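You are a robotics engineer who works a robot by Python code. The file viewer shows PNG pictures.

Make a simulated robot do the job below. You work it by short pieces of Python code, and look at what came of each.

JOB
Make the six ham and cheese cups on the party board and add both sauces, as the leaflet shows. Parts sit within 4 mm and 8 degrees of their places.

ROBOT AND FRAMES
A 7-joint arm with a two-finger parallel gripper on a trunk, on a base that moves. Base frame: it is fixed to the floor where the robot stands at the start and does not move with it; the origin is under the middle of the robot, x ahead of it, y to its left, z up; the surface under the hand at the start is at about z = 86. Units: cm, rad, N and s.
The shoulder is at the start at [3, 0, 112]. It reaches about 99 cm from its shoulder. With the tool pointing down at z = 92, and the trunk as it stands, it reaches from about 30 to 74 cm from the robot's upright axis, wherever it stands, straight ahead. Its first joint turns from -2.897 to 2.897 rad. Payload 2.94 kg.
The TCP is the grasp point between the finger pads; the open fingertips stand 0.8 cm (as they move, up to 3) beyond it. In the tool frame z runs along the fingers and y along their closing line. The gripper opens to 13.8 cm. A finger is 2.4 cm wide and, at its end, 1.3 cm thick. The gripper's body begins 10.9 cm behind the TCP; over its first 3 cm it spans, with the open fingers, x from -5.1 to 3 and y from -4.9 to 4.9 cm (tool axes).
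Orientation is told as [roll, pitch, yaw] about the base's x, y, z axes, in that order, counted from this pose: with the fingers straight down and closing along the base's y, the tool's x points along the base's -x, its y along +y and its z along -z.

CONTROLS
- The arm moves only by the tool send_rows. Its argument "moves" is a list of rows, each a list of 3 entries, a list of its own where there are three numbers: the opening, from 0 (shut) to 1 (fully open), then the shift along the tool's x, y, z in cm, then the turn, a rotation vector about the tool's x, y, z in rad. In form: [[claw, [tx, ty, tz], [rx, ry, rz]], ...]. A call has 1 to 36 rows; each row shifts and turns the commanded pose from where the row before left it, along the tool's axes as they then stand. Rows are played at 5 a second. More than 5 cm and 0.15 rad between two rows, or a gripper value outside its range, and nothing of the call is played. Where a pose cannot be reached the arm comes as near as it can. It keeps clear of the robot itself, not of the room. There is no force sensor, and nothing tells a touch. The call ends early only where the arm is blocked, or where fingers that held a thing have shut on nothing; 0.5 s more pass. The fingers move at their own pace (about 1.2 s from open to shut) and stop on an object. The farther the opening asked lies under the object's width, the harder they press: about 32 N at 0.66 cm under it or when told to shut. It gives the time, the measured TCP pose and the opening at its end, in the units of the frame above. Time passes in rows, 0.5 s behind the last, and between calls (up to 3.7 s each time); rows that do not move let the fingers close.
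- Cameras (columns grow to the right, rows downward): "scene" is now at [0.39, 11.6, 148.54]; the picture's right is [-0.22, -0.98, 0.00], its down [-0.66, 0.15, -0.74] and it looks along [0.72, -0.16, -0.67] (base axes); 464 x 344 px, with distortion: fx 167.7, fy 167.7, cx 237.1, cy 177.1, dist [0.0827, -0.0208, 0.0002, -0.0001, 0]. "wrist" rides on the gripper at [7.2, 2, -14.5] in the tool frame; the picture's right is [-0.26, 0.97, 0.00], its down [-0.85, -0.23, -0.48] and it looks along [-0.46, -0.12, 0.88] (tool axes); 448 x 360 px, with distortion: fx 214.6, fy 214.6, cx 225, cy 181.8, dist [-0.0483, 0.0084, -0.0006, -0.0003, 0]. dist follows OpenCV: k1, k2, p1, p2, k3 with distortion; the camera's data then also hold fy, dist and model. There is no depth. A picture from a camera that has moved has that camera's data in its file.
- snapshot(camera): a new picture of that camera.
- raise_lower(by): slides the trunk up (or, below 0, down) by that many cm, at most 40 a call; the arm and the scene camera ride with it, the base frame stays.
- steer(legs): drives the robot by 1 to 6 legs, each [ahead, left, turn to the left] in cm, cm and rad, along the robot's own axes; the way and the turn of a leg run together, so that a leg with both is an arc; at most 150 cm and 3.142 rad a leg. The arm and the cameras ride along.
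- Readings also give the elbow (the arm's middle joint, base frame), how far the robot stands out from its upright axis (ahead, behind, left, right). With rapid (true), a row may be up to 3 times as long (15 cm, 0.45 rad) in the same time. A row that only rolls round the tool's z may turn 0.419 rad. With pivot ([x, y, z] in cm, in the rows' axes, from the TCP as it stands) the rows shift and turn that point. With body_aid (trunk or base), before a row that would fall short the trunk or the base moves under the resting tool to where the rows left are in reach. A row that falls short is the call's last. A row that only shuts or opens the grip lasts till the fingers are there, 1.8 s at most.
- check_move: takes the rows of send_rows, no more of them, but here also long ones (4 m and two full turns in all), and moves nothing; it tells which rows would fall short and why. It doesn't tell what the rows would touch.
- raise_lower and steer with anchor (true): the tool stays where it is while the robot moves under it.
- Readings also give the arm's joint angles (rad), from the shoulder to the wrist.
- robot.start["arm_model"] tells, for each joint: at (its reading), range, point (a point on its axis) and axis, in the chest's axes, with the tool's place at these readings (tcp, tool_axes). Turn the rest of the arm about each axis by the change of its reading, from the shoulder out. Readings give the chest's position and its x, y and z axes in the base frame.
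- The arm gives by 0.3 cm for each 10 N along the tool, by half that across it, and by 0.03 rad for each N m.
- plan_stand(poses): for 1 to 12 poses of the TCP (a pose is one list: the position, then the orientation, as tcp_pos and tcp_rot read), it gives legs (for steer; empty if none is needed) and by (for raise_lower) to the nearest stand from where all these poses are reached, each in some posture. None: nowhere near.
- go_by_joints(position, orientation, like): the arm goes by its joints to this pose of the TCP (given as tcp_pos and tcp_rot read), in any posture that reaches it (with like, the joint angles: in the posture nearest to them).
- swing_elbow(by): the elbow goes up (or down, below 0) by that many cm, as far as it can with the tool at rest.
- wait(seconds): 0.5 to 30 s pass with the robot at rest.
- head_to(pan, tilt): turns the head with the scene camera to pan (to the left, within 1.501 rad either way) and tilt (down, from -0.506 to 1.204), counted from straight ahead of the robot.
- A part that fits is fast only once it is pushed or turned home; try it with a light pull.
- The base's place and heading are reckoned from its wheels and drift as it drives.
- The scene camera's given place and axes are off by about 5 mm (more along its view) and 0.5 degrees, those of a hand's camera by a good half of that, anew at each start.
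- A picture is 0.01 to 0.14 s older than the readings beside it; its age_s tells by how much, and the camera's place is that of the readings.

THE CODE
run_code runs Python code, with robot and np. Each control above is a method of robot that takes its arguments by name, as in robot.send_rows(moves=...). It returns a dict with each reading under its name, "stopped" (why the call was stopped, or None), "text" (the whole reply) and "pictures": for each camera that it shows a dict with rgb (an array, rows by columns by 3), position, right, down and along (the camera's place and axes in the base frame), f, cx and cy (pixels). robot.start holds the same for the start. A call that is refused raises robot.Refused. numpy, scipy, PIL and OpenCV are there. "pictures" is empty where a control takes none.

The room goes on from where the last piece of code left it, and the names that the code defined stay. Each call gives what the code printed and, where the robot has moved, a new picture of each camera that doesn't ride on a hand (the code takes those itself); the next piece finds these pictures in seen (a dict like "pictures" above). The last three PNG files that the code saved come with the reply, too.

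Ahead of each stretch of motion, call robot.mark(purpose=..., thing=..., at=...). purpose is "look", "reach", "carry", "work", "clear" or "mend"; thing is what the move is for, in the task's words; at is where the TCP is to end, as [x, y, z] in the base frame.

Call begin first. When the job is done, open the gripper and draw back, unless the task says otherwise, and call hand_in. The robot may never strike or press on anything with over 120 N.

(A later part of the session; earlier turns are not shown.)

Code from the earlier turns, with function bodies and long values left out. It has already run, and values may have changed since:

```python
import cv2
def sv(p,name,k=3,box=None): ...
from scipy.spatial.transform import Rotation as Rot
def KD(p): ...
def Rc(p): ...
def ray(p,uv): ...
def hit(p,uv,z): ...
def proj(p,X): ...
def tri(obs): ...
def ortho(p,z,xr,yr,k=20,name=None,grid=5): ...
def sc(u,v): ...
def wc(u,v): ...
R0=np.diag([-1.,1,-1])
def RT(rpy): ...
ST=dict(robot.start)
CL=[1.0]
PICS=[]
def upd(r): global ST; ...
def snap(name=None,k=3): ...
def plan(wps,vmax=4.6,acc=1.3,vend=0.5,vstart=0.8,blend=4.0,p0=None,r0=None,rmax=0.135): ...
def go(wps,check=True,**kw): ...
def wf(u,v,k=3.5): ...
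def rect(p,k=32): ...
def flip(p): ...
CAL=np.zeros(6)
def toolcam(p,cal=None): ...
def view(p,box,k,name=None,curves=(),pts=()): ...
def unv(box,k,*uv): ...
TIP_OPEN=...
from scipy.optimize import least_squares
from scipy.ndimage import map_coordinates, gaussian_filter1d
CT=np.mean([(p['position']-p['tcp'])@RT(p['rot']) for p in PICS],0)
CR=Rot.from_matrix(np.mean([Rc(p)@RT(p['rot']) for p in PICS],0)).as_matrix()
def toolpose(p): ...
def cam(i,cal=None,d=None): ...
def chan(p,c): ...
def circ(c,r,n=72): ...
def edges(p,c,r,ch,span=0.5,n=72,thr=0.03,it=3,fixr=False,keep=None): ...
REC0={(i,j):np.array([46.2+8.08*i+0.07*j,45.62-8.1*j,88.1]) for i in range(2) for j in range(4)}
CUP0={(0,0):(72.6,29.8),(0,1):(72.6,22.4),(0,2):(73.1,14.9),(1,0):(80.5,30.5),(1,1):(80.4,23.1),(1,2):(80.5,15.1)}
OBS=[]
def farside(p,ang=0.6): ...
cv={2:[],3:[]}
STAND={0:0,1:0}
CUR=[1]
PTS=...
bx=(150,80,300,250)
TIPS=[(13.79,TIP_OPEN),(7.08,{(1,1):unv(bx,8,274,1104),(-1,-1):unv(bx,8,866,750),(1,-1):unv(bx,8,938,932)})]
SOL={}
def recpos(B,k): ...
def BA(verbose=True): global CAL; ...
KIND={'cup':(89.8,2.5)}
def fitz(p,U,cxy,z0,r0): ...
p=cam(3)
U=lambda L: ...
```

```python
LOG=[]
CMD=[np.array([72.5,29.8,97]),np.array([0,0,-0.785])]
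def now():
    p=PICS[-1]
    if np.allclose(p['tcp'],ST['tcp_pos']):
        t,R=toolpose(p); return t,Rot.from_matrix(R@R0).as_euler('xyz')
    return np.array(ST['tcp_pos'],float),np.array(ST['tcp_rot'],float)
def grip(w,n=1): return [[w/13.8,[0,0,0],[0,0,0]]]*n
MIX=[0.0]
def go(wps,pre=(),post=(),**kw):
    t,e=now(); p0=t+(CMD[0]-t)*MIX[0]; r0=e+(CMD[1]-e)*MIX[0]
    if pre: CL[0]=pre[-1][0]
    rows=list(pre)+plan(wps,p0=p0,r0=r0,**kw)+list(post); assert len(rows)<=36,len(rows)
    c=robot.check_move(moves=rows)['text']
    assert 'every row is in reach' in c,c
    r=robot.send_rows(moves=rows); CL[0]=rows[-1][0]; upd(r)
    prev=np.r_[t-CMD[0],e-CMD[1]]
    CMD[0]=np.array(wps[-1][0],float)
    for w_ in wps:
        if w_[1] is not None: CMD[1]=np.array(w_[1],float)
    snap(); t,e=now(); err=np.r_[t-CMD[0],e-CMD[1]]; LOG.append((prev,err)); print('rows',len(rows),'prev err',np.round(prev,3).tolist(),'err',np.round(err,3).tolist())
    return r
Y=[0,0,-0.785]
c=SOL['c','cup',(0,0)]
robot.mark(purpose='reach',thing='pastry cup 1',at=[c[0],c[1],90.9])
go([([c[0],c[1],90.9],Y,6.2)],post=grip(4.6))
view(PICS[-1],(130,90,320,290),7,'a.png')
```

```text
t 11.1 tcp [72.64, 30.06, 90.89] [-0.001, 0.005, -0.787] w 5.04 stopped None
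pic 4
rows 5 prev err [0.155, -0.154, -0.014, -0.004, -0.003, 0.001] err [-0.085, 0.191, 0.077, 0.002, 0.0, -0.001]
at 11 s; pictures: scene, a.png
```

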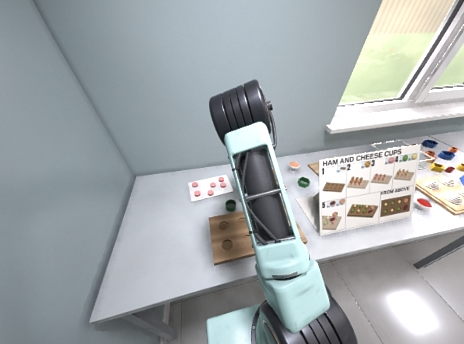

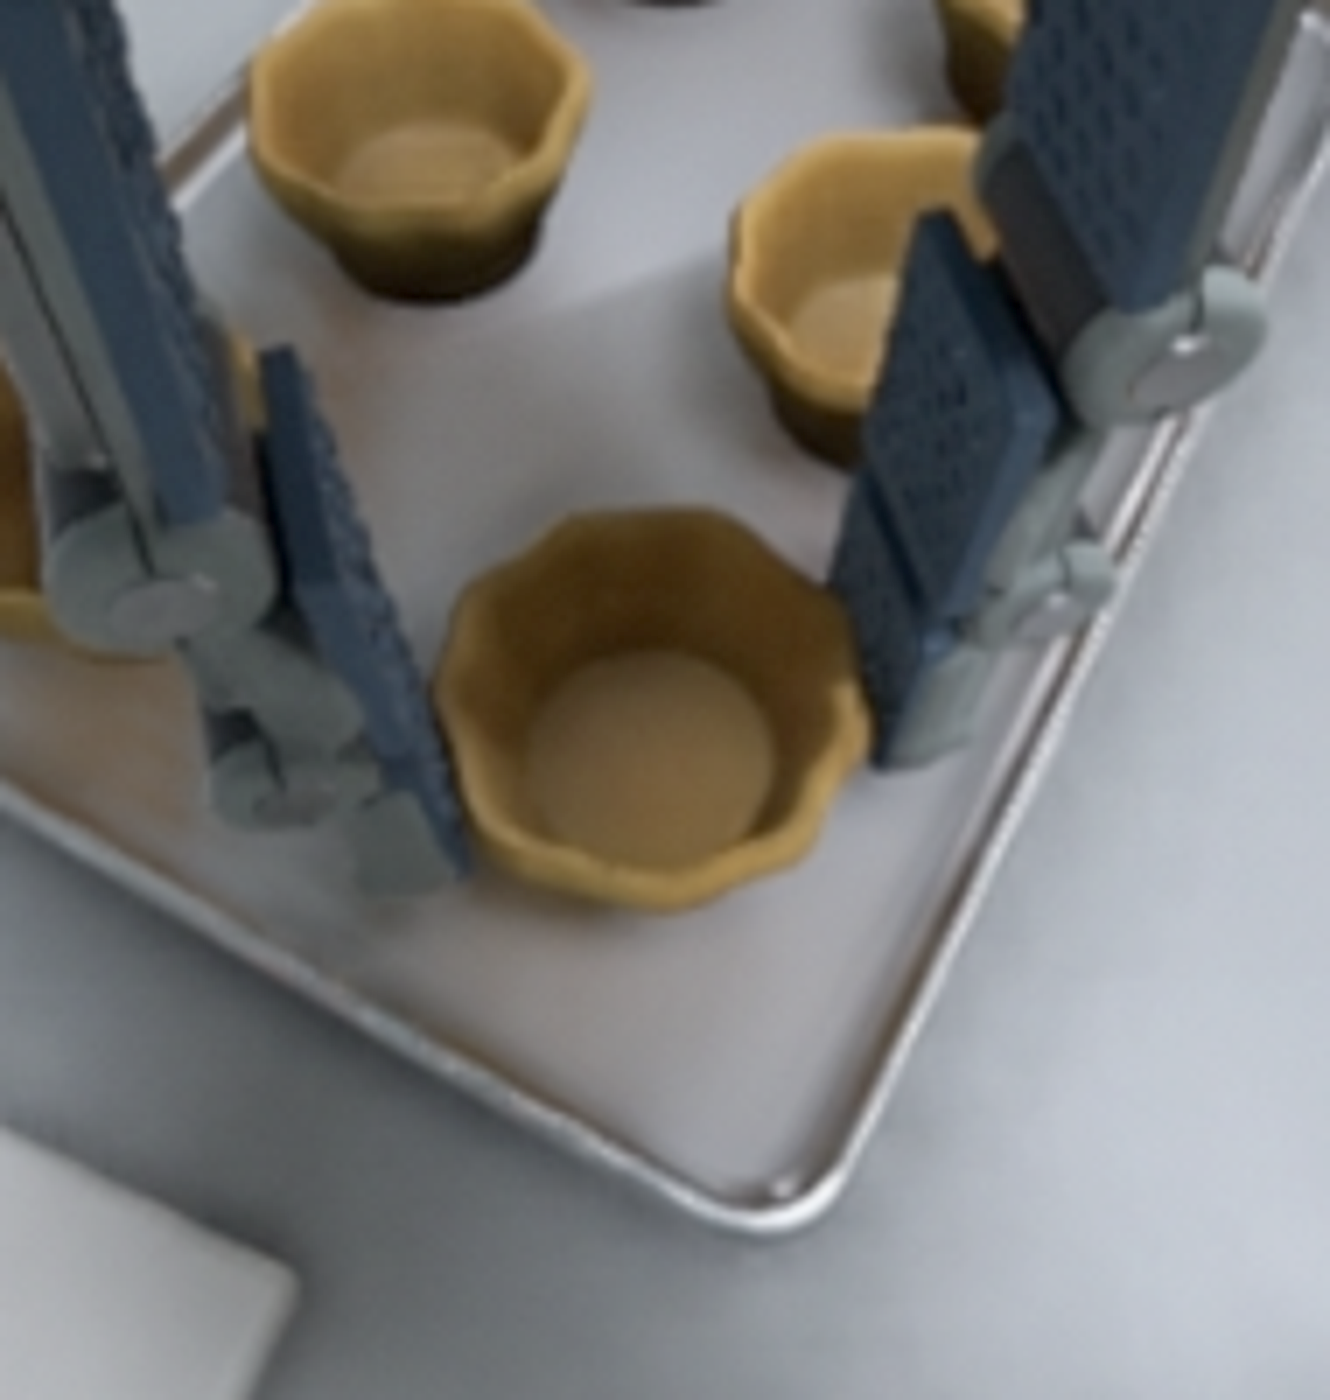

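```python
def H(t,R): M=np.eye(4);M[:3,:3]=R;M[:3,3]=t;return M
N2=H(PICS[2]['tcp'],RT(PICS[2]['rot'])); N3=H([72.5,29.8,97],RT(Y)); N4=N3@np.linalg.inv(H(*toolpose(PICS[3])))@H(CMD[0],RT(Y))
CHAIN=[(N2,H(*toolpose(PICS[2]))),(N3,H(*toolpose(PICS[3]))),(N4,H(*toolpose(PICS[4])))]
def cmdpose():
    """commanded pose now: the chain of rows, fitted to all readings at this stand"""
    Nl=CHAIN[-1][0]; Ni=np.linalg.inv(Nl)
    def G(x): return H(Nl[:3,3]+x[:3],Rot.from_rotvec(x[3:]).as_matrix()@Nl[:3,:3])
    def f(x):
        g=G(x)@Ni;o=[]
        for N,M in CHAIN[-14:]:
            A=g@N;o+=[(A[:3,3]-M[:3,3])/.08,Rot.from_matrix(A[:3,:3]@M[:3,:3].T).as_rotvec()/.003]
        return np.concatenate(o)
    A=G(least_squares(f,np.zeros(6)).x); return A[:3,3],Rot.from_matrix(A[:3,:3]@R0).as_euler('xyz')
def play(rows,target=None):
    assert len(rows)<=36,len(rows)
    c=robot.check_move(moves=rows)['text']; assert 'every row is in reach' in c,c
    r=robot.send_rows(moves=rows); CL[0]=rows[-1][0]; upd(r)
    N=CHAIN[-1][0]
    for _,t,v in rows: N=N@H(t,Rot.from_rotvec(v).as_matrix())
    p=snap(); M=H(*toolpose(p))
    if r['stopped']: CHAIN[:]=[(M,M)]; print(r['text']); raise RuntimeError('stopped')
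    CHAIN.append((N,M)); t,e=now()
    if target is not None: print('  rows',len(rows),'err',np.round(t-target,2).tolist(),'rot',np.round(e,3).tolist())
    return r
def go(wps,pre=(),post=(),**kw):
    p0,r0=cmdpose(); c0=CL[0]
    if pre: CL[0]=pre[-1][0]
    rows=list(pre)+plan(wps,p0=p0,r0=r0,**kw)+list(post); CL[0]=c0
    return play(rows,np.array(wps[-1][0],float))
print(cmdpose())
g=recpos(SOL['B'],(0,0)); t=cmdpose()[0]
robot.mark(purpose='carry',thing='pastry cup 1',at=[g[0],g[1],92.3])
go([([t[0],t[1],97.5],Y,None),([g[0],g[1],97.5],Y,None),([g[0],g[1],93.8],Y,None)],blend=3)
sv(flip(PICS[-1]),'w.png',3.5)
```

```text
(array([72.71, 29.87, 90.94]), array([ 0.  ,  0.  , -0.79]))
t 14.2 tcp [46.17, 45.38, 93.8] [-0.001, -0.001, -0.787] w 5.04 stopped None
pic 5
  rows 13 err [-0.09, 0.04, 0.0] rot [0.0, -0.001, -0.786]
at 14 s; pictures: scene, w.png
```

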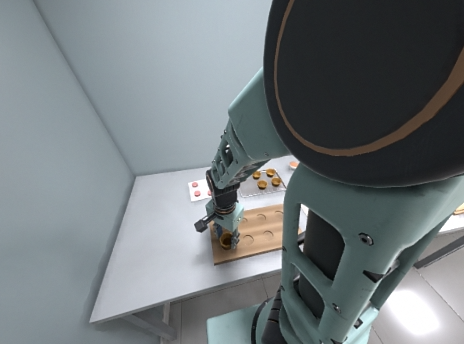

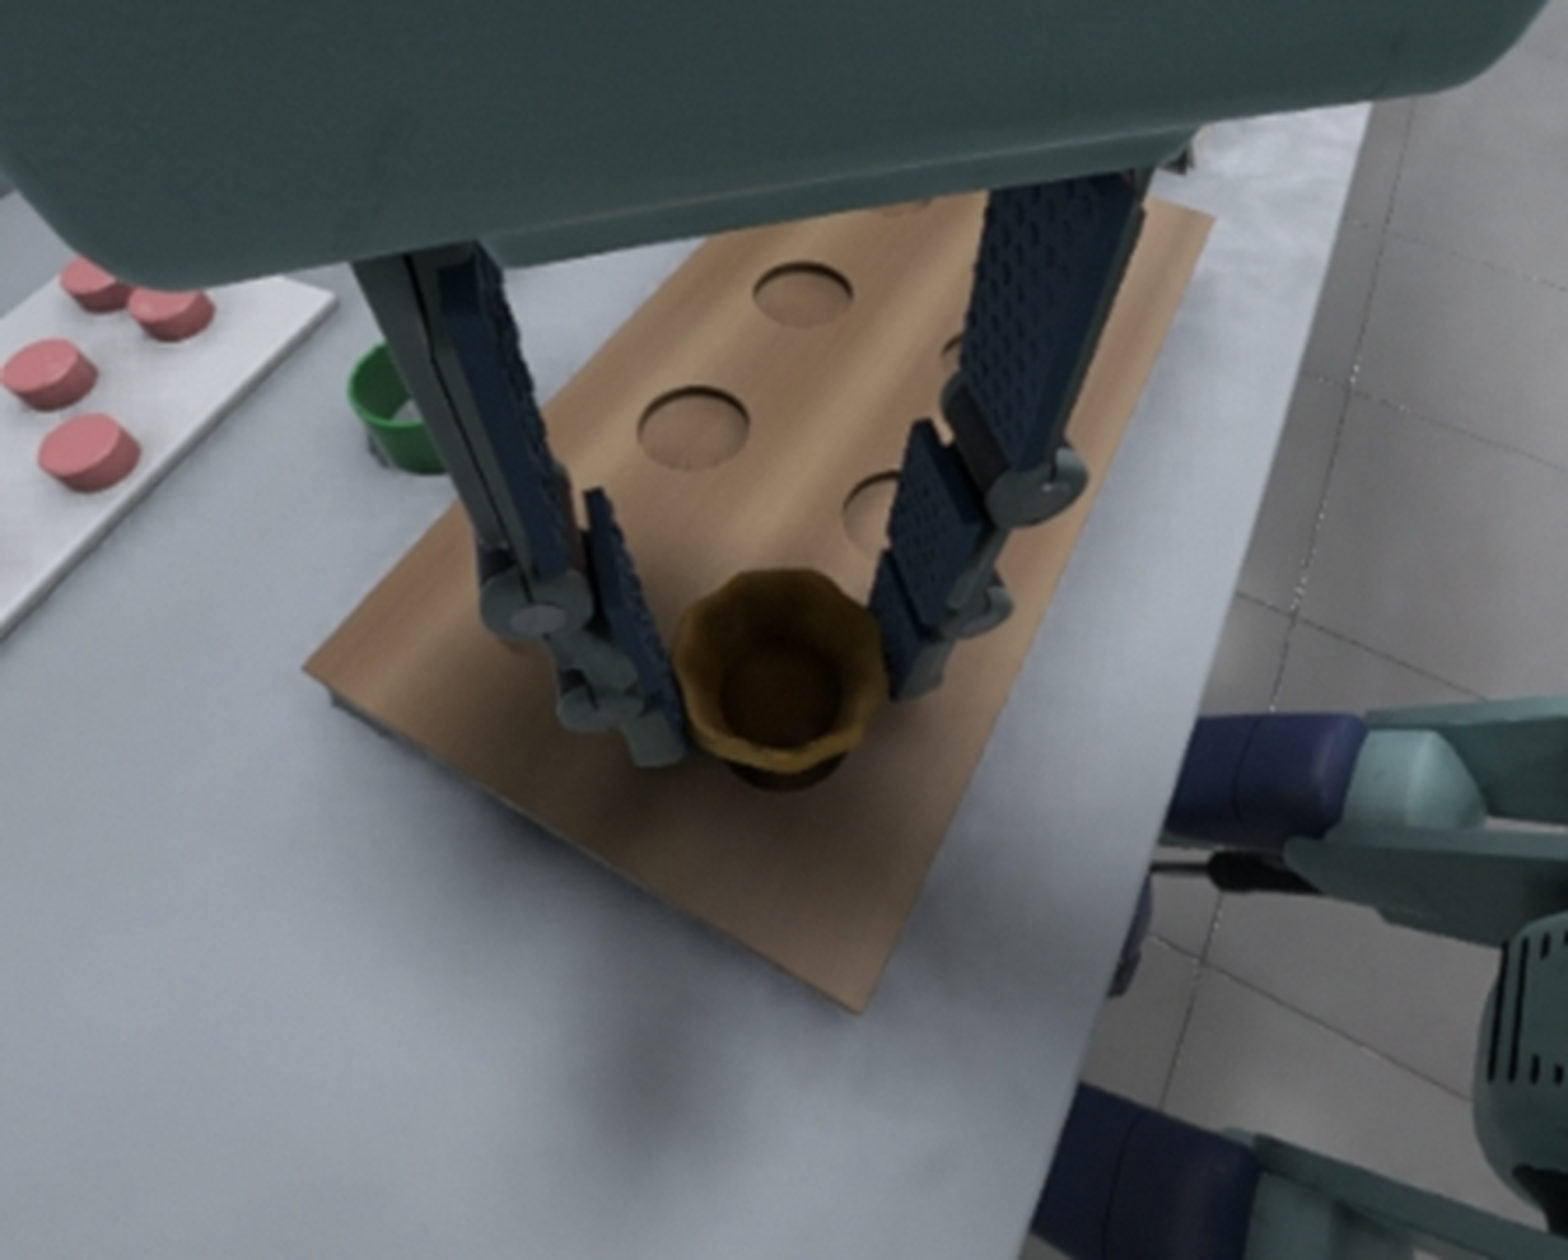

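```python
def addobs(i,kind,k,c,r,ch,**kw):
    c,r,U,e=edges(cam(i),c,r,ch,**kw); OBS.append((i,kind,k,U)); print(i,kind,k,c,round(r,3),len(U),round(e,3)); return U
for k in [(1,1),(1,2)]: addobs(5,'rec',k,recpos(SOL['B'],k),1.98,'lum'); print(recpos(SOL['B'],k))
for k in [(1,1)]: addobs(4,'cup',k,[*SOL['c','cup',k],89.4],2.5,'rb',keep=farside(cam(4)),thr=0.5)
PTS['bnr'].append((5,wf(1216,218))); PTS['p2'].append((5,wf(336,296)))
PTS['bfl']=[(0,wc(1216,502)),(2,wf(247,926)),(5,wf(302,667))]
TIPS.append((5.04,{(1,1):unv((130,90,320,290),7,474,878),(1,-1):unv((130,90,320,290),7,874,770)}))
BA()
def incup(i,z=1.5,r=2.52,ch='cup'):
    T=toolcam(PICS[i]); c,r,U,e=edges(T,[0,0,z],r,ch,keep=lambda E,U,c:abs(E[:,1])<2.15,thr=0.1,span=0.35); print('in hand',c,round(r,3),len(U),round(e,3)); return c,U
zr=cam(4)['t'][2]-SOL['k','cup'][0]; print(zr)
c4,U4=incup(4,zr)
view(PICS[4],(160,130,290,250),9,'a.png',curves=[U4,proj(toolcam(PICS[4]),circ([0,0,zr+2.0],1.59))])
view(PICS[5],(160,130,290,250),9,'b.png',curves=[U4,proj(cam(5),circ(recpos(SOL['B'],(0,0)),1.975))])
sv(flip(PICS[4]),'w.png',3)
```

```text
5 rec (1, 1) [54.18 37.33 88.3 ] 1.942 72 0.025
[54.3  37.31 88.3 ]
5 rec (1, 2) [54.24 29.27 88.3 ] 1.935 72 0.037
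[54.34 29.31 88.3 ]
4 cup (1, 1) [80.75 23.   89.4 ] 2.468 40 0.065
   2 cup (1, 1) 0.107
   2 cup (1, 2) 0.086
cal [-0.0579, -0.0229, 0.2288, -0.002, 0.0007, -0.0017] +- [0.071, 0.042, 0.18, 0.002, 0.002, 0.001]
B [50.2702, 33.2715, 0.0064, 88.2296, 8.003, 1.9707] +- [0.059, 0.065, 0.002, 0.185, 0.016, 0.009]
tip [1.1517, 0.0406] +- [0.021, 0.044]
('s', 0) [-0.5273, -0.7737, 0.0137, -0.0033] +- [0.081, 0.096, 0.048, 0.003]
('p', 'bfr') [59.4853, 15.9878, 88.3179] +- [0.082, 0.099, 0.212]
('p', 'foot') [62.1482, 8.9004, 86.008] +- [0.095, 0.131, 0.232]
('p', 'p1') [86.8232, 38.6828, 86.0376] +- [0.288, 0.102, 0.423]
('p', 'p2') [73.2719, 37.1755, 86.4866] +- [0.081, 0.077, 0.221]
('p', 'bnr') [41.0903, 15.7388, 88.2536] +- [0.094, 0.112, 0.209]
('p', 'bfl') [59.33, 50.8128, 88.2273] +- [0.1, 0.077, 0.219]
('tz', 0) [0.701] +- [0.152]
('tz', 1) [2.6861] +- [0.181]
('tz', 2) [2.897] +- [0.205]
('k', 'cup') [89.2889, 2.5346] +- [0.225, 0.037]
('c', 'cup', (0, 0)) [72.7783, 29.7569] +- [0.077, 0.091]
('c', 'cup', (0, 1)) [72.8141, 22.3268] +- [0.1, 0.115]
('c', 'cup', (0, 2)) [73.2823, 14.6993] +- [0.185, 0.16]
('c', 'cup', (1, 0)) [80.8376, 30.366] +- [0.196, 0.167]
('c', 'cup', (1, 1)) [80.6792, 22.9816] +- [0.106, 0.115]
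('c', 'cup', (1, 2)) [80.7485, 14.8876] +- [0.123, 0.147]
1.684251827485312
in hand [-0.05  0.11  1.68] 2.604 41 0.069
at 14 s; pictures: a.png, b.png, w.png
```

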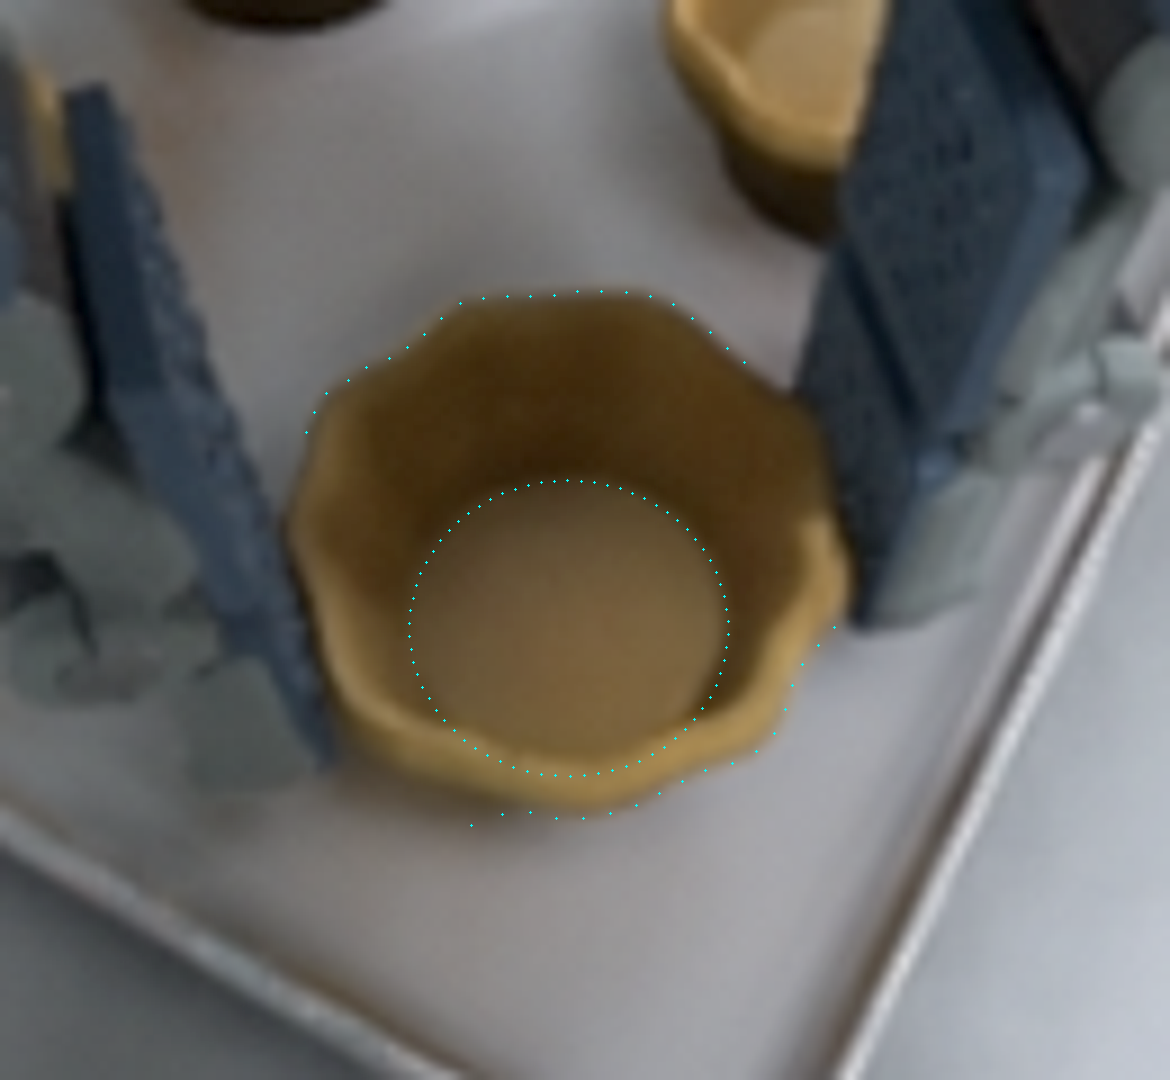

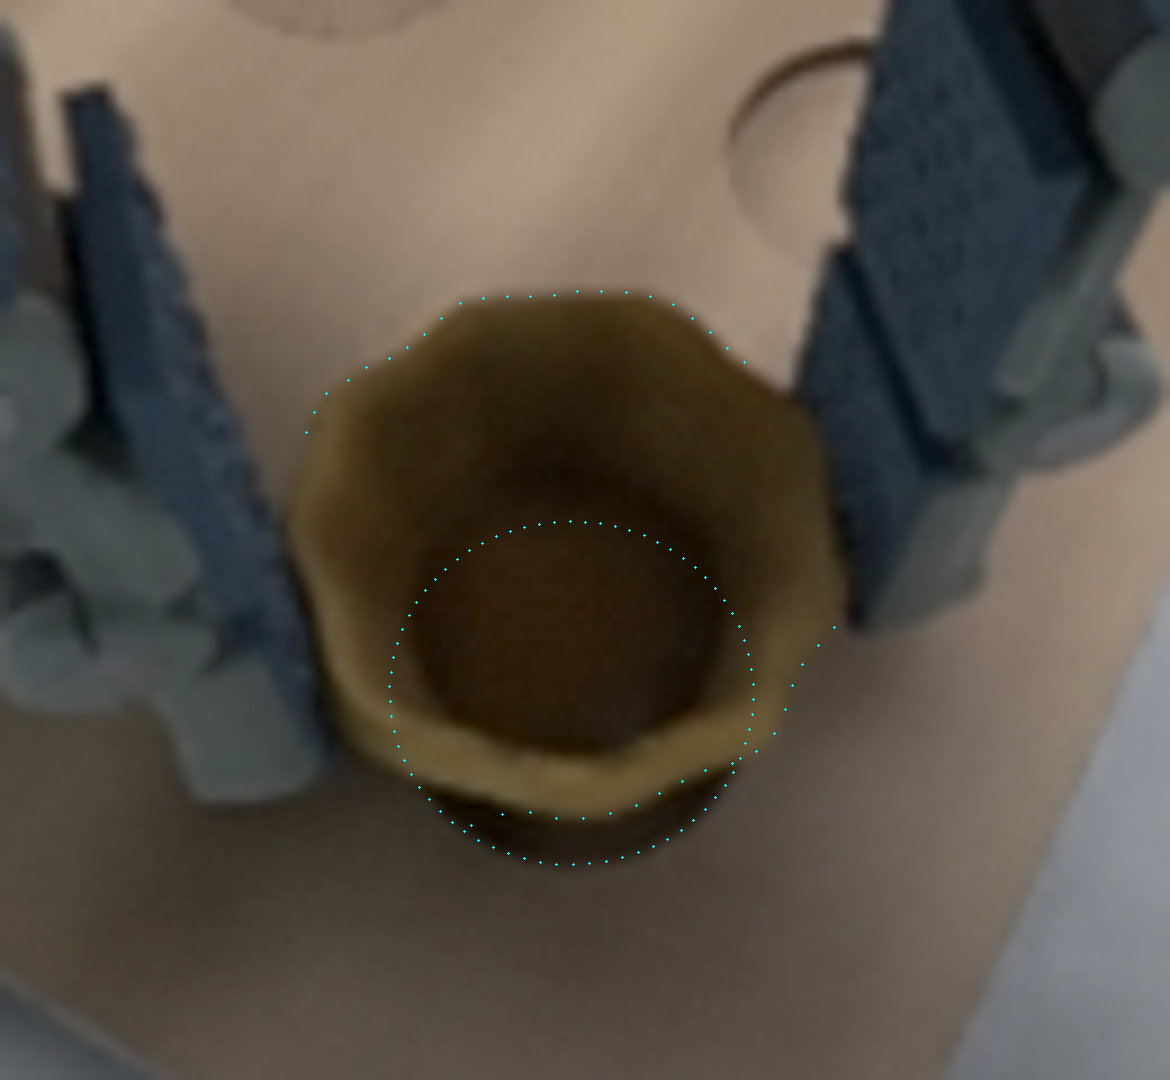

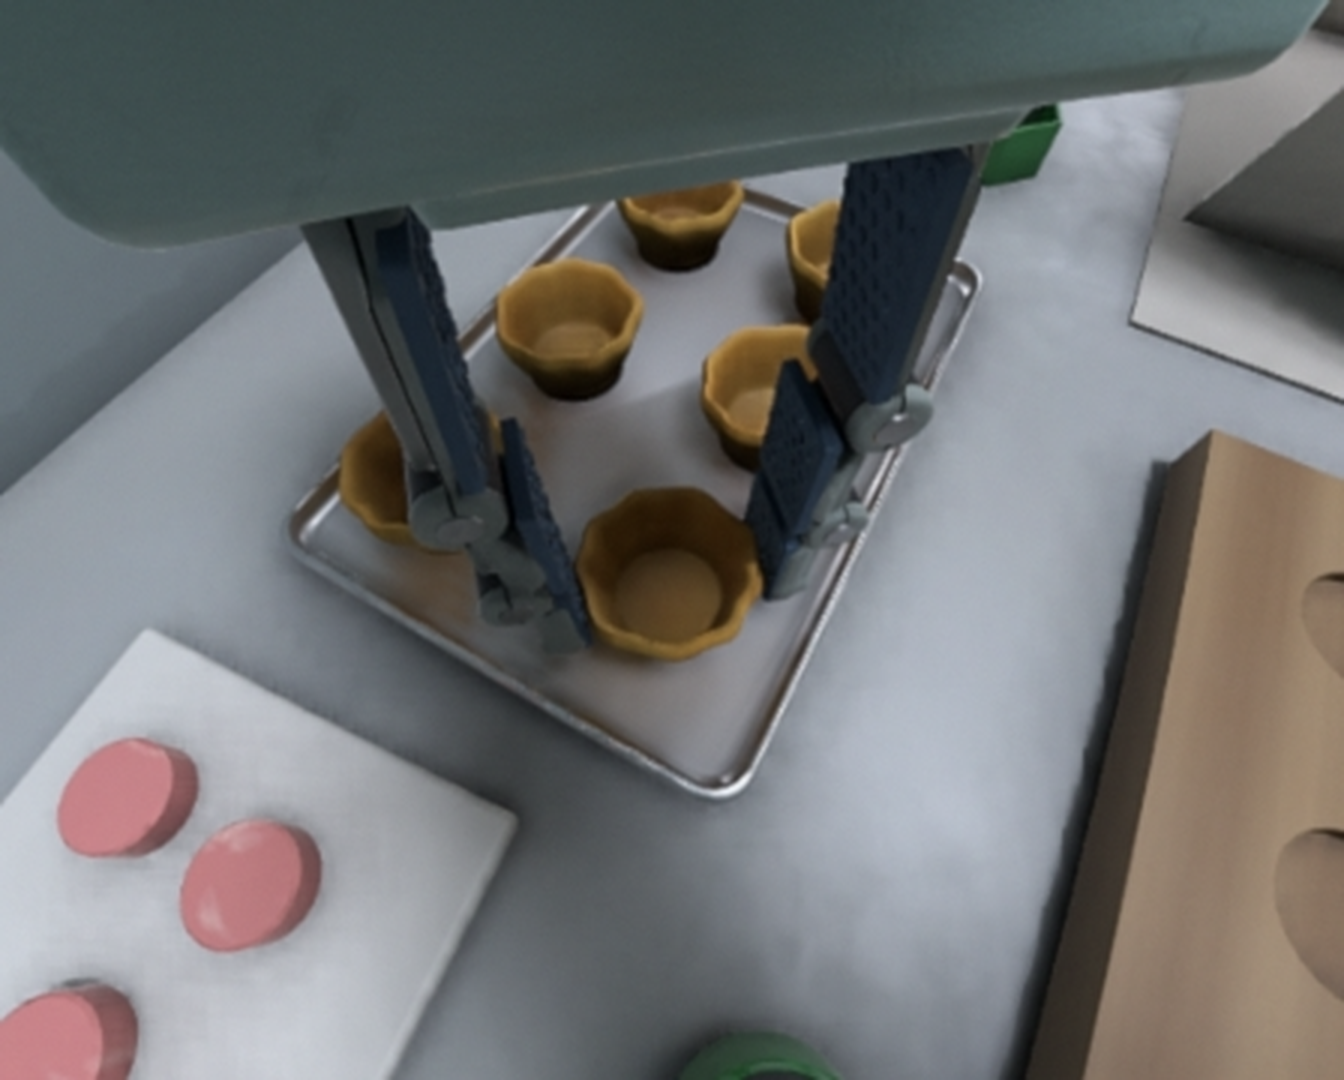

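```python
PTS['bfr'].append((4,wf(1213,431,3)));PTS['foot'].append((4,wf(1130,322,3)));PTS['p1'].append((4,wf(146,628,3)));PTS['p2'].append((4,wf(519,820,3)))
BA(False)
for i,k in [(3,(1,2)),(3,(1,3)),(5,(1,1))]:
    p=cam(i);c=recpos(SOL['B'],k); d=c[:2]-p['position'][:2]; d/=np.linalg.norm(d)
    zs=np.arange(88.6,87.4,-.1); uv=proj(p,[[*(c[:2]+d*1.97),z] for z in zs]); print(zs); print(map_coordinates(p['rgb'].mean(2),[uv[:,1],uv[:,0]],order=3).round())
for i,k in [(4,(1,2)),(4,(1,1)),(3,(1,2)),(3,(1,1)),(3,(0,1))]:
    p=cam(i);c=SOL['c','cup',k]; d=c[:2]-p['position'][:2]; d/=np.linalg.norm(d)
    zs=np.arange(87,85.9,-.1); uv=proj(p,[[*(c[:2]-d*1.75),z] for z in zs]); print(zs); print(map_coordinates(p['rgb'].mean(2),[uv[:,1],uv[:,0]],order=3).round())
```

```text
2 cup (1, 1) 0.097
cal [-0.0537, -0.0375, 0.2464, -0.0013, -0.0002, -0.0011] +- [0.068, 0.04, 0.181, 0.002, 0.002, 0.002]
B [50.2845, 33.2904, 0.0078, 88.2469, 8.0, 1.9693] +- [0.057, 0.062, 0.003, 0.184, 0.016, 0.009]
tip [1.1514, 0.0339] +- [0.021, 0.042]
('s', 0) [-0.5177, -0.7683, 0.0164, -0.0026] +- [0.081, 0.091, 0.049, 0.003]
('tz', 0) [0.6975] +- [0.154]
('tz', 1) [2.6698] +- [0.183]
('tz', 2) [2.8794] +- [0.207]
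('k', 'cup') [89.3488, 2.5277] +- [0.224, 0.037]
[88.6 88.5 88.4 88.3 88.2 88.1 88.  87.9 87.8 87.7 87.6 87.5]
[119. 119. 112.  85.  43.  22.  18.  20.  33.  60.  85.  94.]
[88.6 88.5 88.4 88.3 88.2 88.1 88.  87.9 87.8 87.7 87.6 87.5]
[120. 121. 115.  82.  41.  19.  15.  22.  43.  75.  93.  96.]
[88.6 88.5 88.4 88.3 88.2 88.1 88.  87.9 87.8 87.7 87.6 87.5]
[130. 132. 118.  84.  50.  29.  24.  34.  54.  75.  91.  98.]
[87.  86.9 86.8 86.7 86.6 86.5 86.4 86.3 86.2 86.1 86. ]
[  9.  10.   7.   6.  18.  48.  85. 108. 117. 118. 119.]
[87.  86.9 86.8 86.7 86.6 86.5 86.4 86.3 86.2 86.1 86. ]
[11. 11.  7.  5. 14. 38. 72. 92. 93. 91. 92.]
[87.  86.9 86.8 86.7 86.6 86.5 86.4 86.3 86.2 86.1 86. ]
[  9.   7.   9.  21.  43.  71. 101. 124. 137. 143. 145.]
[87.  86.9 86.8 86.7 86.6 86.5 86.4 86.3 86.2 86.1 86. ]
[10.  9. 11. 18. 31. 49. 67. 83. 92. 96. 98.]
[87.  86.9 86.8 86.7 86.6 86.5 86.4 86.3 86.2 86.1 86. ]
[16. 14. 15. 21. 32. 50. 69. 83. 91. 93. 93.]
at 14 s; pictures: none, as the robot has not moved
```

```python
g=recpos(SOL['B'],(0,0))
robot.mark(purpose='carry',thing='pastry cup 1',at=[g[0],g[1],92.25])
go([([g[0],g[1],92.25],Y,None)],vstart=0.4,vend=0.3,acc=0.5)
view(PICS[-1],(160,130,290,250),7,'a.png',curves=[U4,proj(cam(len(PICS)-1),circ(g,1.975))])
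def fetchcup(k,n):
    t=cmdpose()[0]; c=SOL['c','cup',k]
    robot.mark(purpose='clear',thing=f'pastry cup {n-1}',at=t.tolist())
    play(grip(6.6)); i=len(PICS)-1
    robot.mark(purpose='reach',thing=f'pastry cup {n}',at=[c[0],c[1],90.95])
    go([([t[0],t[1],97.5],Y,None),([c[0],c[1],97.5],Y,None),([c[0],c[1],90.95],Y,6.2)],blend=2.5)
    return i
i=fetchcup((1,0),2)
view(PICS[i],(160,130,290,250),7,'b.png',curves=[U4])
view(PICS[-1],(130,90,320,290),6,'c.png',curves=[proj(toolcam(PICS[-1]),circ([0,0,zr+2.0],1.59))])
```

```text
t 15.0 tcp [46.24, 45.29, 92.27] [0.001, -0.001, -0.787] w 5.04 stopped None
pic 6
  rows 3 err [0.04, 0.01, 0.06] rot [0.0, -0.001, -0.786]
t 15.5 tcp [46.25, 45.36, 92.14] [0.001, -0.001, -0.787] w 6.65 stopped None
pic 7
t 18.8 tcp [80.64, 30.53, 90.92] [-0.003, 0.002, -0.786] w 6.29 stopped None
pic 8
  rows 14 err [-0.14, 0.1, -0.01] rot [-0.003, -0.001, -0.785]
at 19 s; pictures: scene, a.png, b.png, c.png
```

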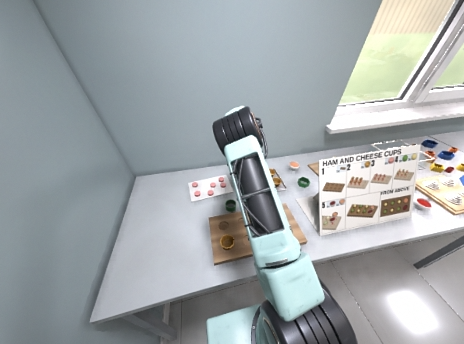

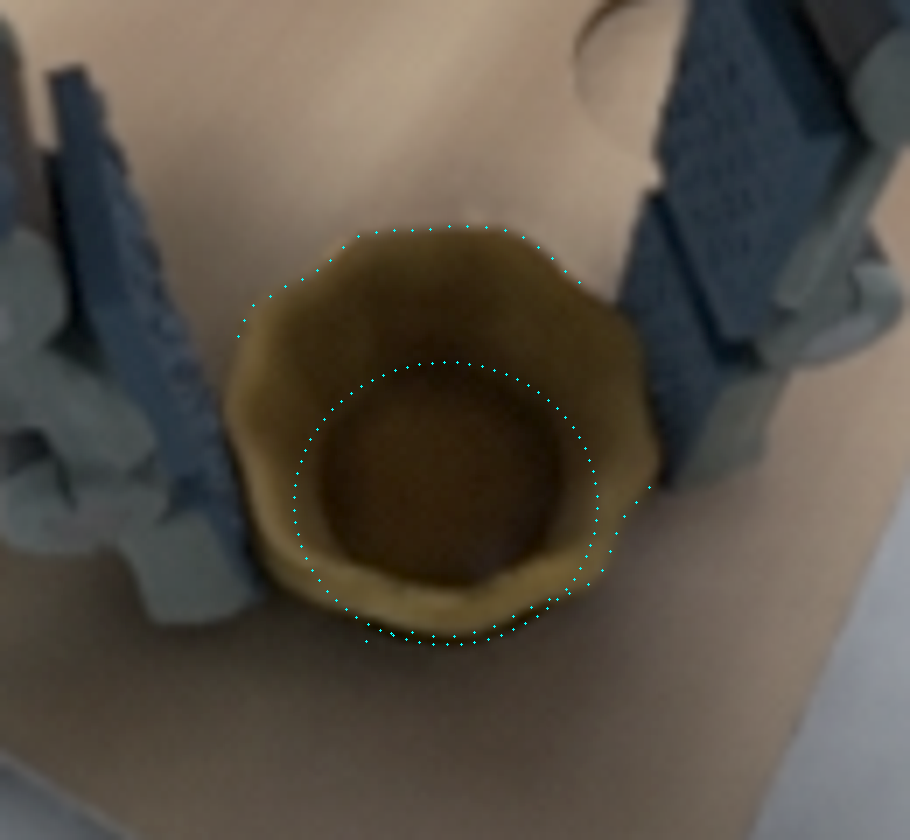

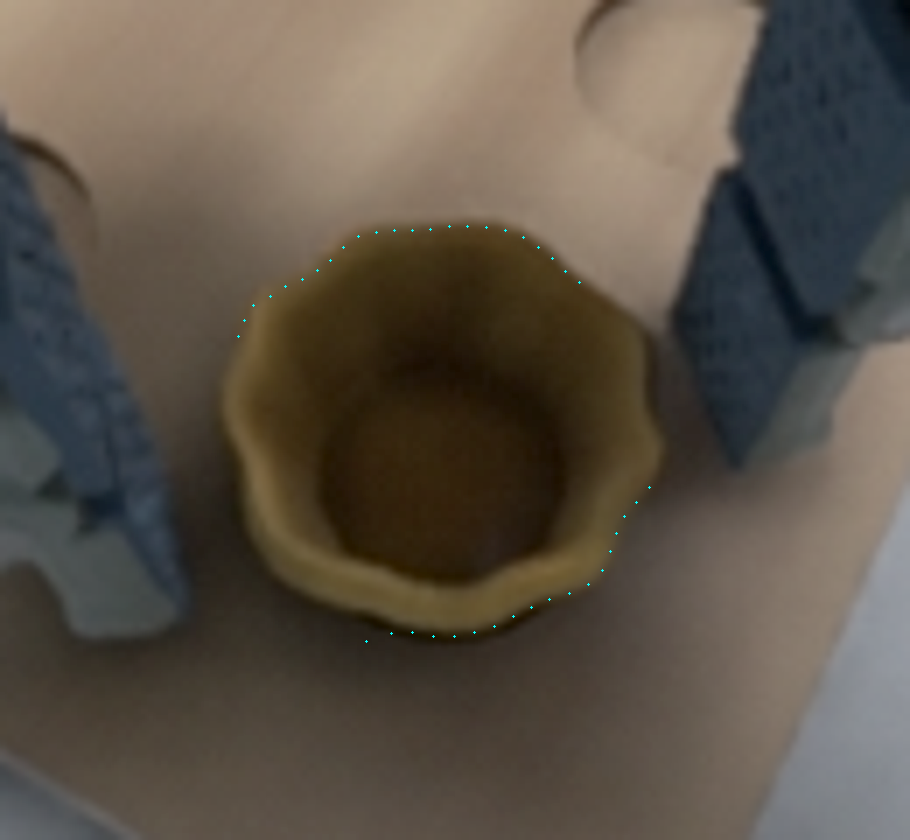

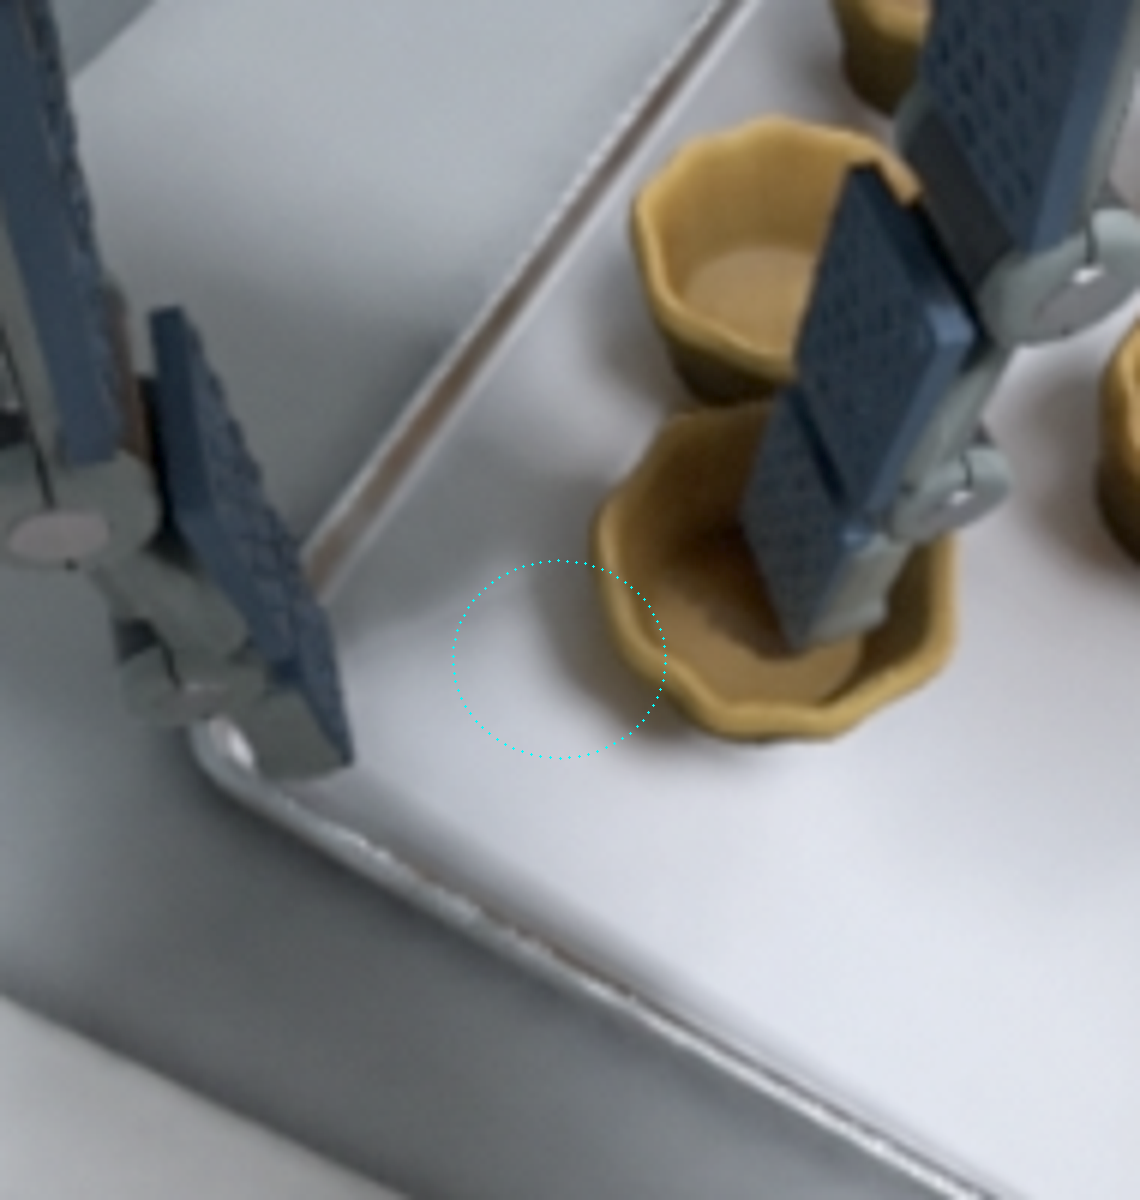

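```python
import os
print(sorted(os.listdir('.')))
print({k[2]:v for k,v in SOL.items() if k[0]=='c' and k!='cal'})
for i,n in [(4,'a.png'),(8,'b.png')]:
    view(PICS[i],(0,0,448,360),3,n,curves=[proj(cam(i),circ([*SOL['c','cup',k],89.35],2.52)) for k in CUP0])
print(ST['text'])
rows=plan([([46.2,45.3,97.5],Y,None),([80.8,30.4,97.5],Y,None),([80.8,30.4,90.95],Y,6.2)],p0=[46.2,45.3,92.25],r0=Y,blend=2.5)
print(np.array([46.2,45.3,92.25])+np.cumsum([RT(Y)@r[1] for r in rows],0))
```

```text
['.link', '.mark', '.new', '.shown', 'a.png', 'b.png', 'c.png', 'l0.png', 'l1.png', 'now.json', 'o.png', 'pics', 'printed.txt', 's.png', 'w.png']
{(0, 0): array([72.77, 29.8 ]), (0, 1): array([72.81, 22.39]), (0, 2): array([73.29, 14.76]), (1, 0): array([80.82, 30.42]), (1, 1): array([80.65, 23.03]), (1, 2): array([80.74, 14.97])}
t: 18.8
tcp_pos: [80.64, 30.53, 90.92]
tcp_rot: [-0.003, 0.002, -0.786]
gripper_width: 6.29
joint angles: [-0.178, 0.944, -0.52, 1.194, 0.461, 1.121, 0.424]
elbow: [49.39, 40.95, 130.79]
joints allow a turn about the tool's z of: [2.793, -4.014]
trunk travel left (down, up): [-34.0, 11.4]
robot x, y, heading: [15.84, 37.33, -0.004]
stands out: [70.4, 28.3, 28.3, 28.3]
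chest position: [15.88, 37.07, 111.93]
chest axes: [[1.0, -0.002, 0.0004], [0.002, 1.0, 0.0001], [-0.0004, -0.0001, 1.0]]
head pan, tilt: [-0.223, 0.737]
[[46.2  45.3  93.69]
 [46.42 45.21 96.37]
 [49.7  43.79 97.5 ]
 [53.9  41.99 97.5 ]
 [58.09 40.18 97.5 ]
 [62.29 38.37 97.5 ]
 [66.48 36.57 97.5 ]
 [70.68 34.76 97.5 ]
 [74.84 32.97 97.5 ]
 [78.48 31.4  97.5 ]
 [80.71 30.44 95.89]
 [80.8  30.4  93.48]
 [80.8  30.4  91.83]
 [80.8  30.4  90.95]]
at 19 s; pictures: a.png, b.png
```

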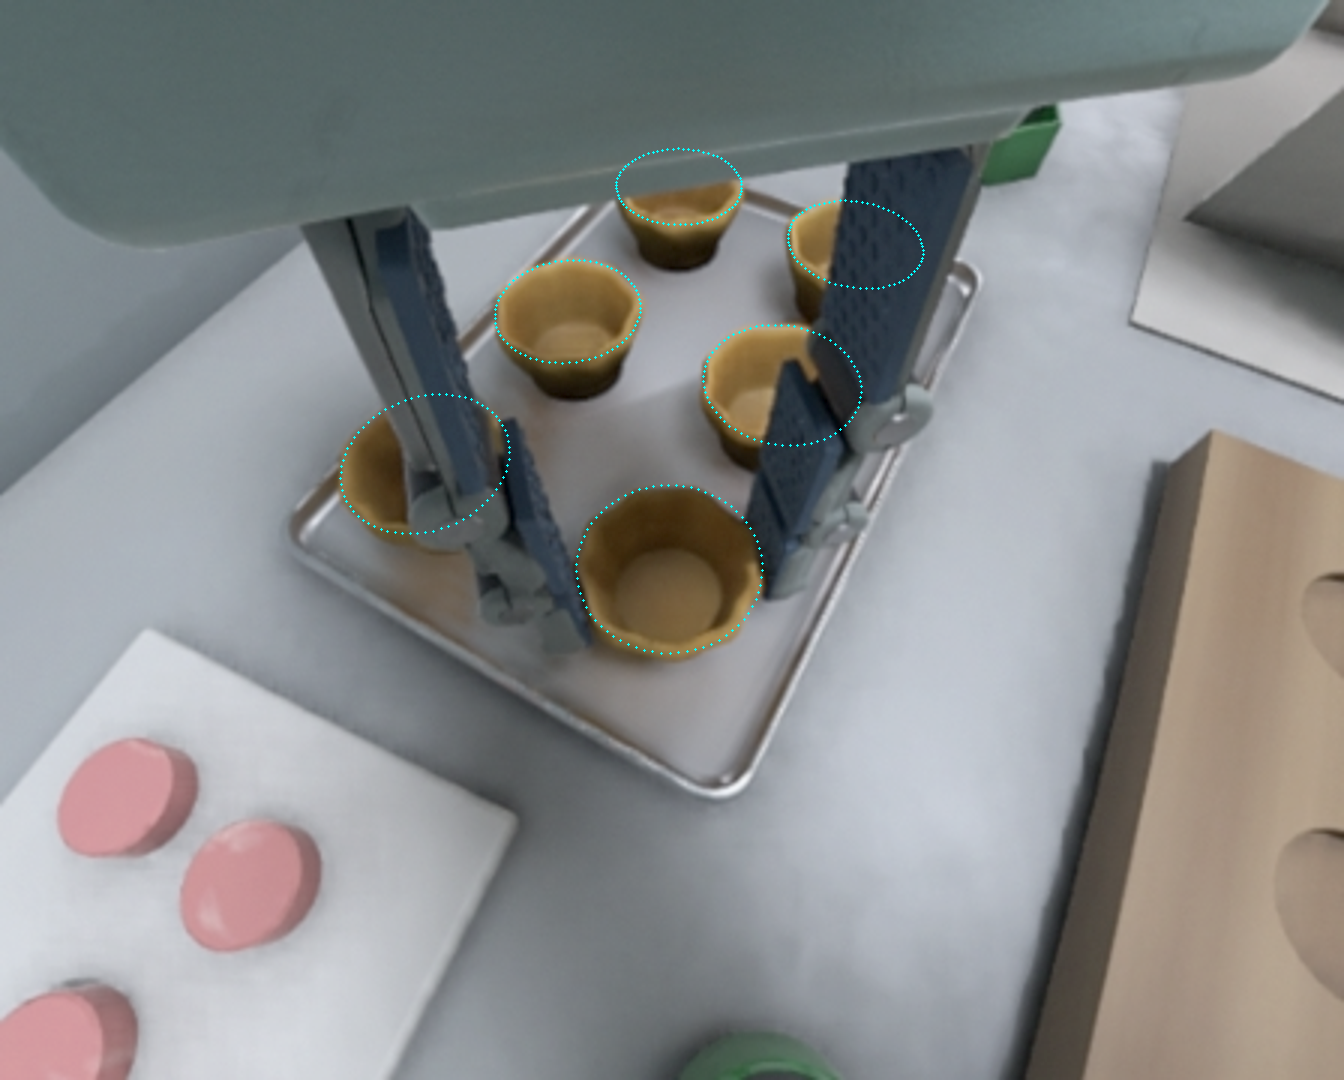

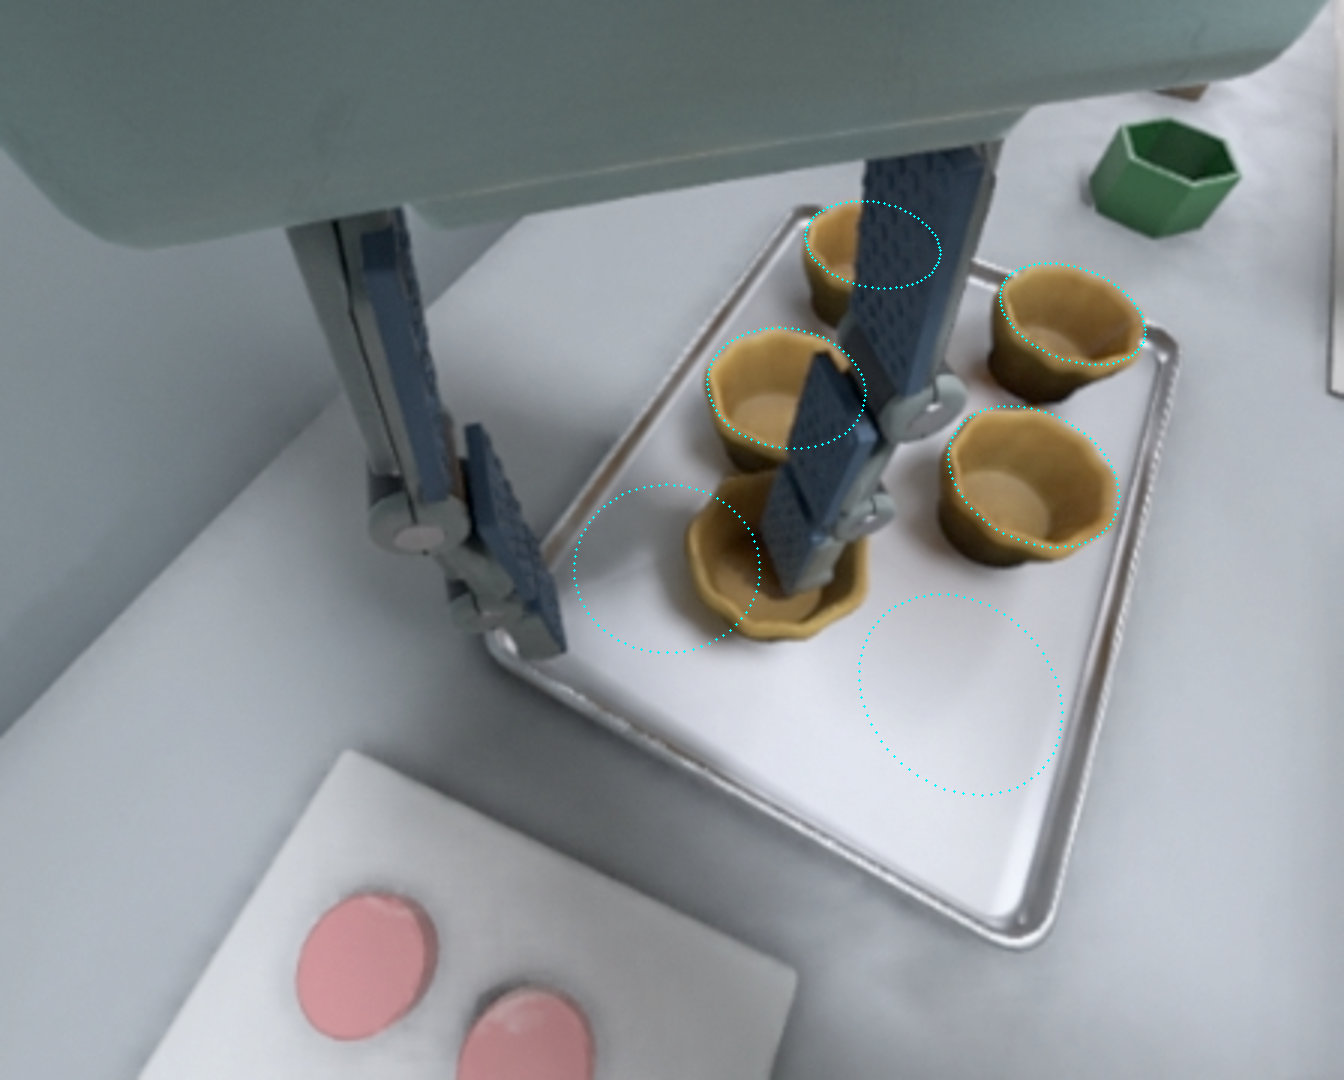

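```python
def plan(wps,vmax=4.4,acc=0.9,vend=0.35,vstart=0.6,blend=3.0,p0=None,r0=None,rmax=0.135,dec=0.42,lat=0.8):
    P=[np.array(p0,float)]; E=[np.array(r0,float)]; C=[CL[0]]
    for p,e,c in wps:
        P.append(np.array(p,float)); E.append(E[-1] if e is None else np.array(e,float)); C.append(C[-1] if c is None else c/13.8)
    Q=np.c_[np.array(P),np.array(E),np.array(C)]
    pts=[Q[0]]
    def line(a,b):
        for t in np.linspace(0,1,120)[1:]: pts.append(a+(b-a)*t)
    for i in range(1,len(Q)-1):
        bl=blend[i-1] if hasattr(blend,'__len__') else blend
        l0=np.linalg.norm(Q[i,:3]-Q[i-1,:3])+1e-6; l1=np.linalg.norm(Q[i+1,:3]-Q[i,:3])+1e-6
        a=Q[i]+(Q[i-1]-Q[i])*min(bl/l0,0.45); b=Q[i]+(Q[i+1]-Q[i])*min(bl/l1,0.45 if i<len(Q)-2 else 0.7)
        line(pts[-1],a)
        for t in np.linspace(0,1,60)[1:]: pts.append((1-t)**2*a+2*t*(1-t)*Q[i]+t*t*b)
    line(pts[-1],Q[-1]); pts=np.array(pts)
    Rs=Rot.from_euler('xyz',pts[:,3:6]); dp=np.diff(pts[:,:3],axis=0); dl=np.linalg.norm(dp,axis=1)+1e-9
    ds=np.maximum(dl,(Rs[:-1].inv()*Rs[1:]).magnitude()*vmax/rmax)
    u=dp/ds[:,None]; kap=np.r_[0,np.linalg.norm(np.diff(u,axis=0),axis=1)/((ds[1:]+ds[:-1])/2)]
    v=np.minimum(vmax,np.maximum(0.7,np.sqrt(lat/(kap+1e-9)))); v[0]=min(v[0],vstart); v[-1]=min(v[-1],vend)
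    for i in range(1,len(v)): v[i]=min(v[i],np.sqrt(v[i-1]**2+2*acc*ds[i]))
    for i in range(len(v)-2,-1,-1): v[i]=min(v[i],np.sqrt(v[i+1]**2+2*dec*ds[i]))
    T=np.r_[0,np.cumsum(ds/v)]; n=max(1,int(np.ceil(T[-1])))
    tt=np.linspace(0,T[-1],n+1); q=np.array([np.interp(tt,T,pts[:,j]) for j in range(7)]).T
    plan.q=q; rows=[]
    for a,b in zip(q[:-1],q[1:]):
        Ra=RT(a[3:6]);Rb=RT(b[3:6])
        rows.append([float(np.clip(b[6],0,1)),(Ra.T@(b[:3]-a[:3])).tolist(),Rot.from_matrix(Ra.T@Rb).as_rotvec().tolist()])
    return rows
p=cam(8); bx2=(130,90,320,290)
U=np.array([unv(bx2,6,*a) for a in [(770,398),(670,413),(630,465),(592,525),(603,610),(650,680),(705,730),(830,738),(900,695),(955,645),(960,560)]])
E=hit(p,U,89.35); o=least_squares(lambda x:np.hypot(*(E[:,:2]-x[:2]).T)-x[2],[78,28,2.5]); print(o.x,o.fun)
c2=o.x[:2]
for k in [(0,1),(0,2)]: addobs(8,'cup',k,[*SOL['c','cup',k],89.35],2.5,'rb',keep=farside(cam(8)),thr=0.5)
PTS['p1'].append((8,wf(347,748,3)));PTS['p2'].append((8,wf(799,972,3)))
BA(False)
t=cmdpose()[0]; Y2=[0,0,-1.35]
robot.mark(purpose='mend',thing='pastry cup 2',at=[c2[0],c2[1],93.6])
go([([t[0],t[1],94.4],Y,None),([c2[0],c2[1],93.6],Y2,7.2)],blend=1.0)
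view(PICS[-1],(130,90,320,290),6,'c.png',curves=[proj(cam(-1),circ([*cam(-1)['t'][:2],89.35],2.52))])
```

```text
[78.38 28.52  2.6 ] [ 0.04  0.13 -0.13 -0.01 -0.06 -0.04  0.14  0.06 -0.1   0.04 -0.06]
8 cup (0, 1) [72.81 22.48 89.35] 2.498 42 0.054
8 cup (0, 2) [73.27 14.8  89.35] 2.479 40 0.05
   2 cup (1, 1) 0.096
cal [-0.0633, -0.0412, 0.2567, -0.0015, -0.0003, -0.0007] +- [0.066, 0.037, 0.18, 0.002, 0.002, 0.001]
B [50.2829, 33.2942, 0.0083, 88.2359, 7.9996, 1.9691] +- [0.055, 0.061, 0.002, 0.182, 0.016, 0.009]
tip [1.1508, 0.0292] +- [0.021, 0.04]
('s', 0) [-0.5104, -0.7666, 0.0191, -0.0025] +- [0.08, 0.088, 0.05, 0.003]
('tz', 0) [0.6967] +- [0.155]
('tz', 1) [2.6618] +- [0.183]
('tz', 2) [2.8715] +- [0.208]
('k', 'cup') [89.3206, 2.5215] +- [0.199, 0.031]
t 21.8 tcp [78.38, 28.52, 93.52] [0.004, 0.0, -1.35] w 7.15 stopped None
pic 9
  rows 13 err [-0.03, -0.01, -0.05] rot [0.003, 0.002, -1.349]
at 22 s; pictures: scene, c.png
```

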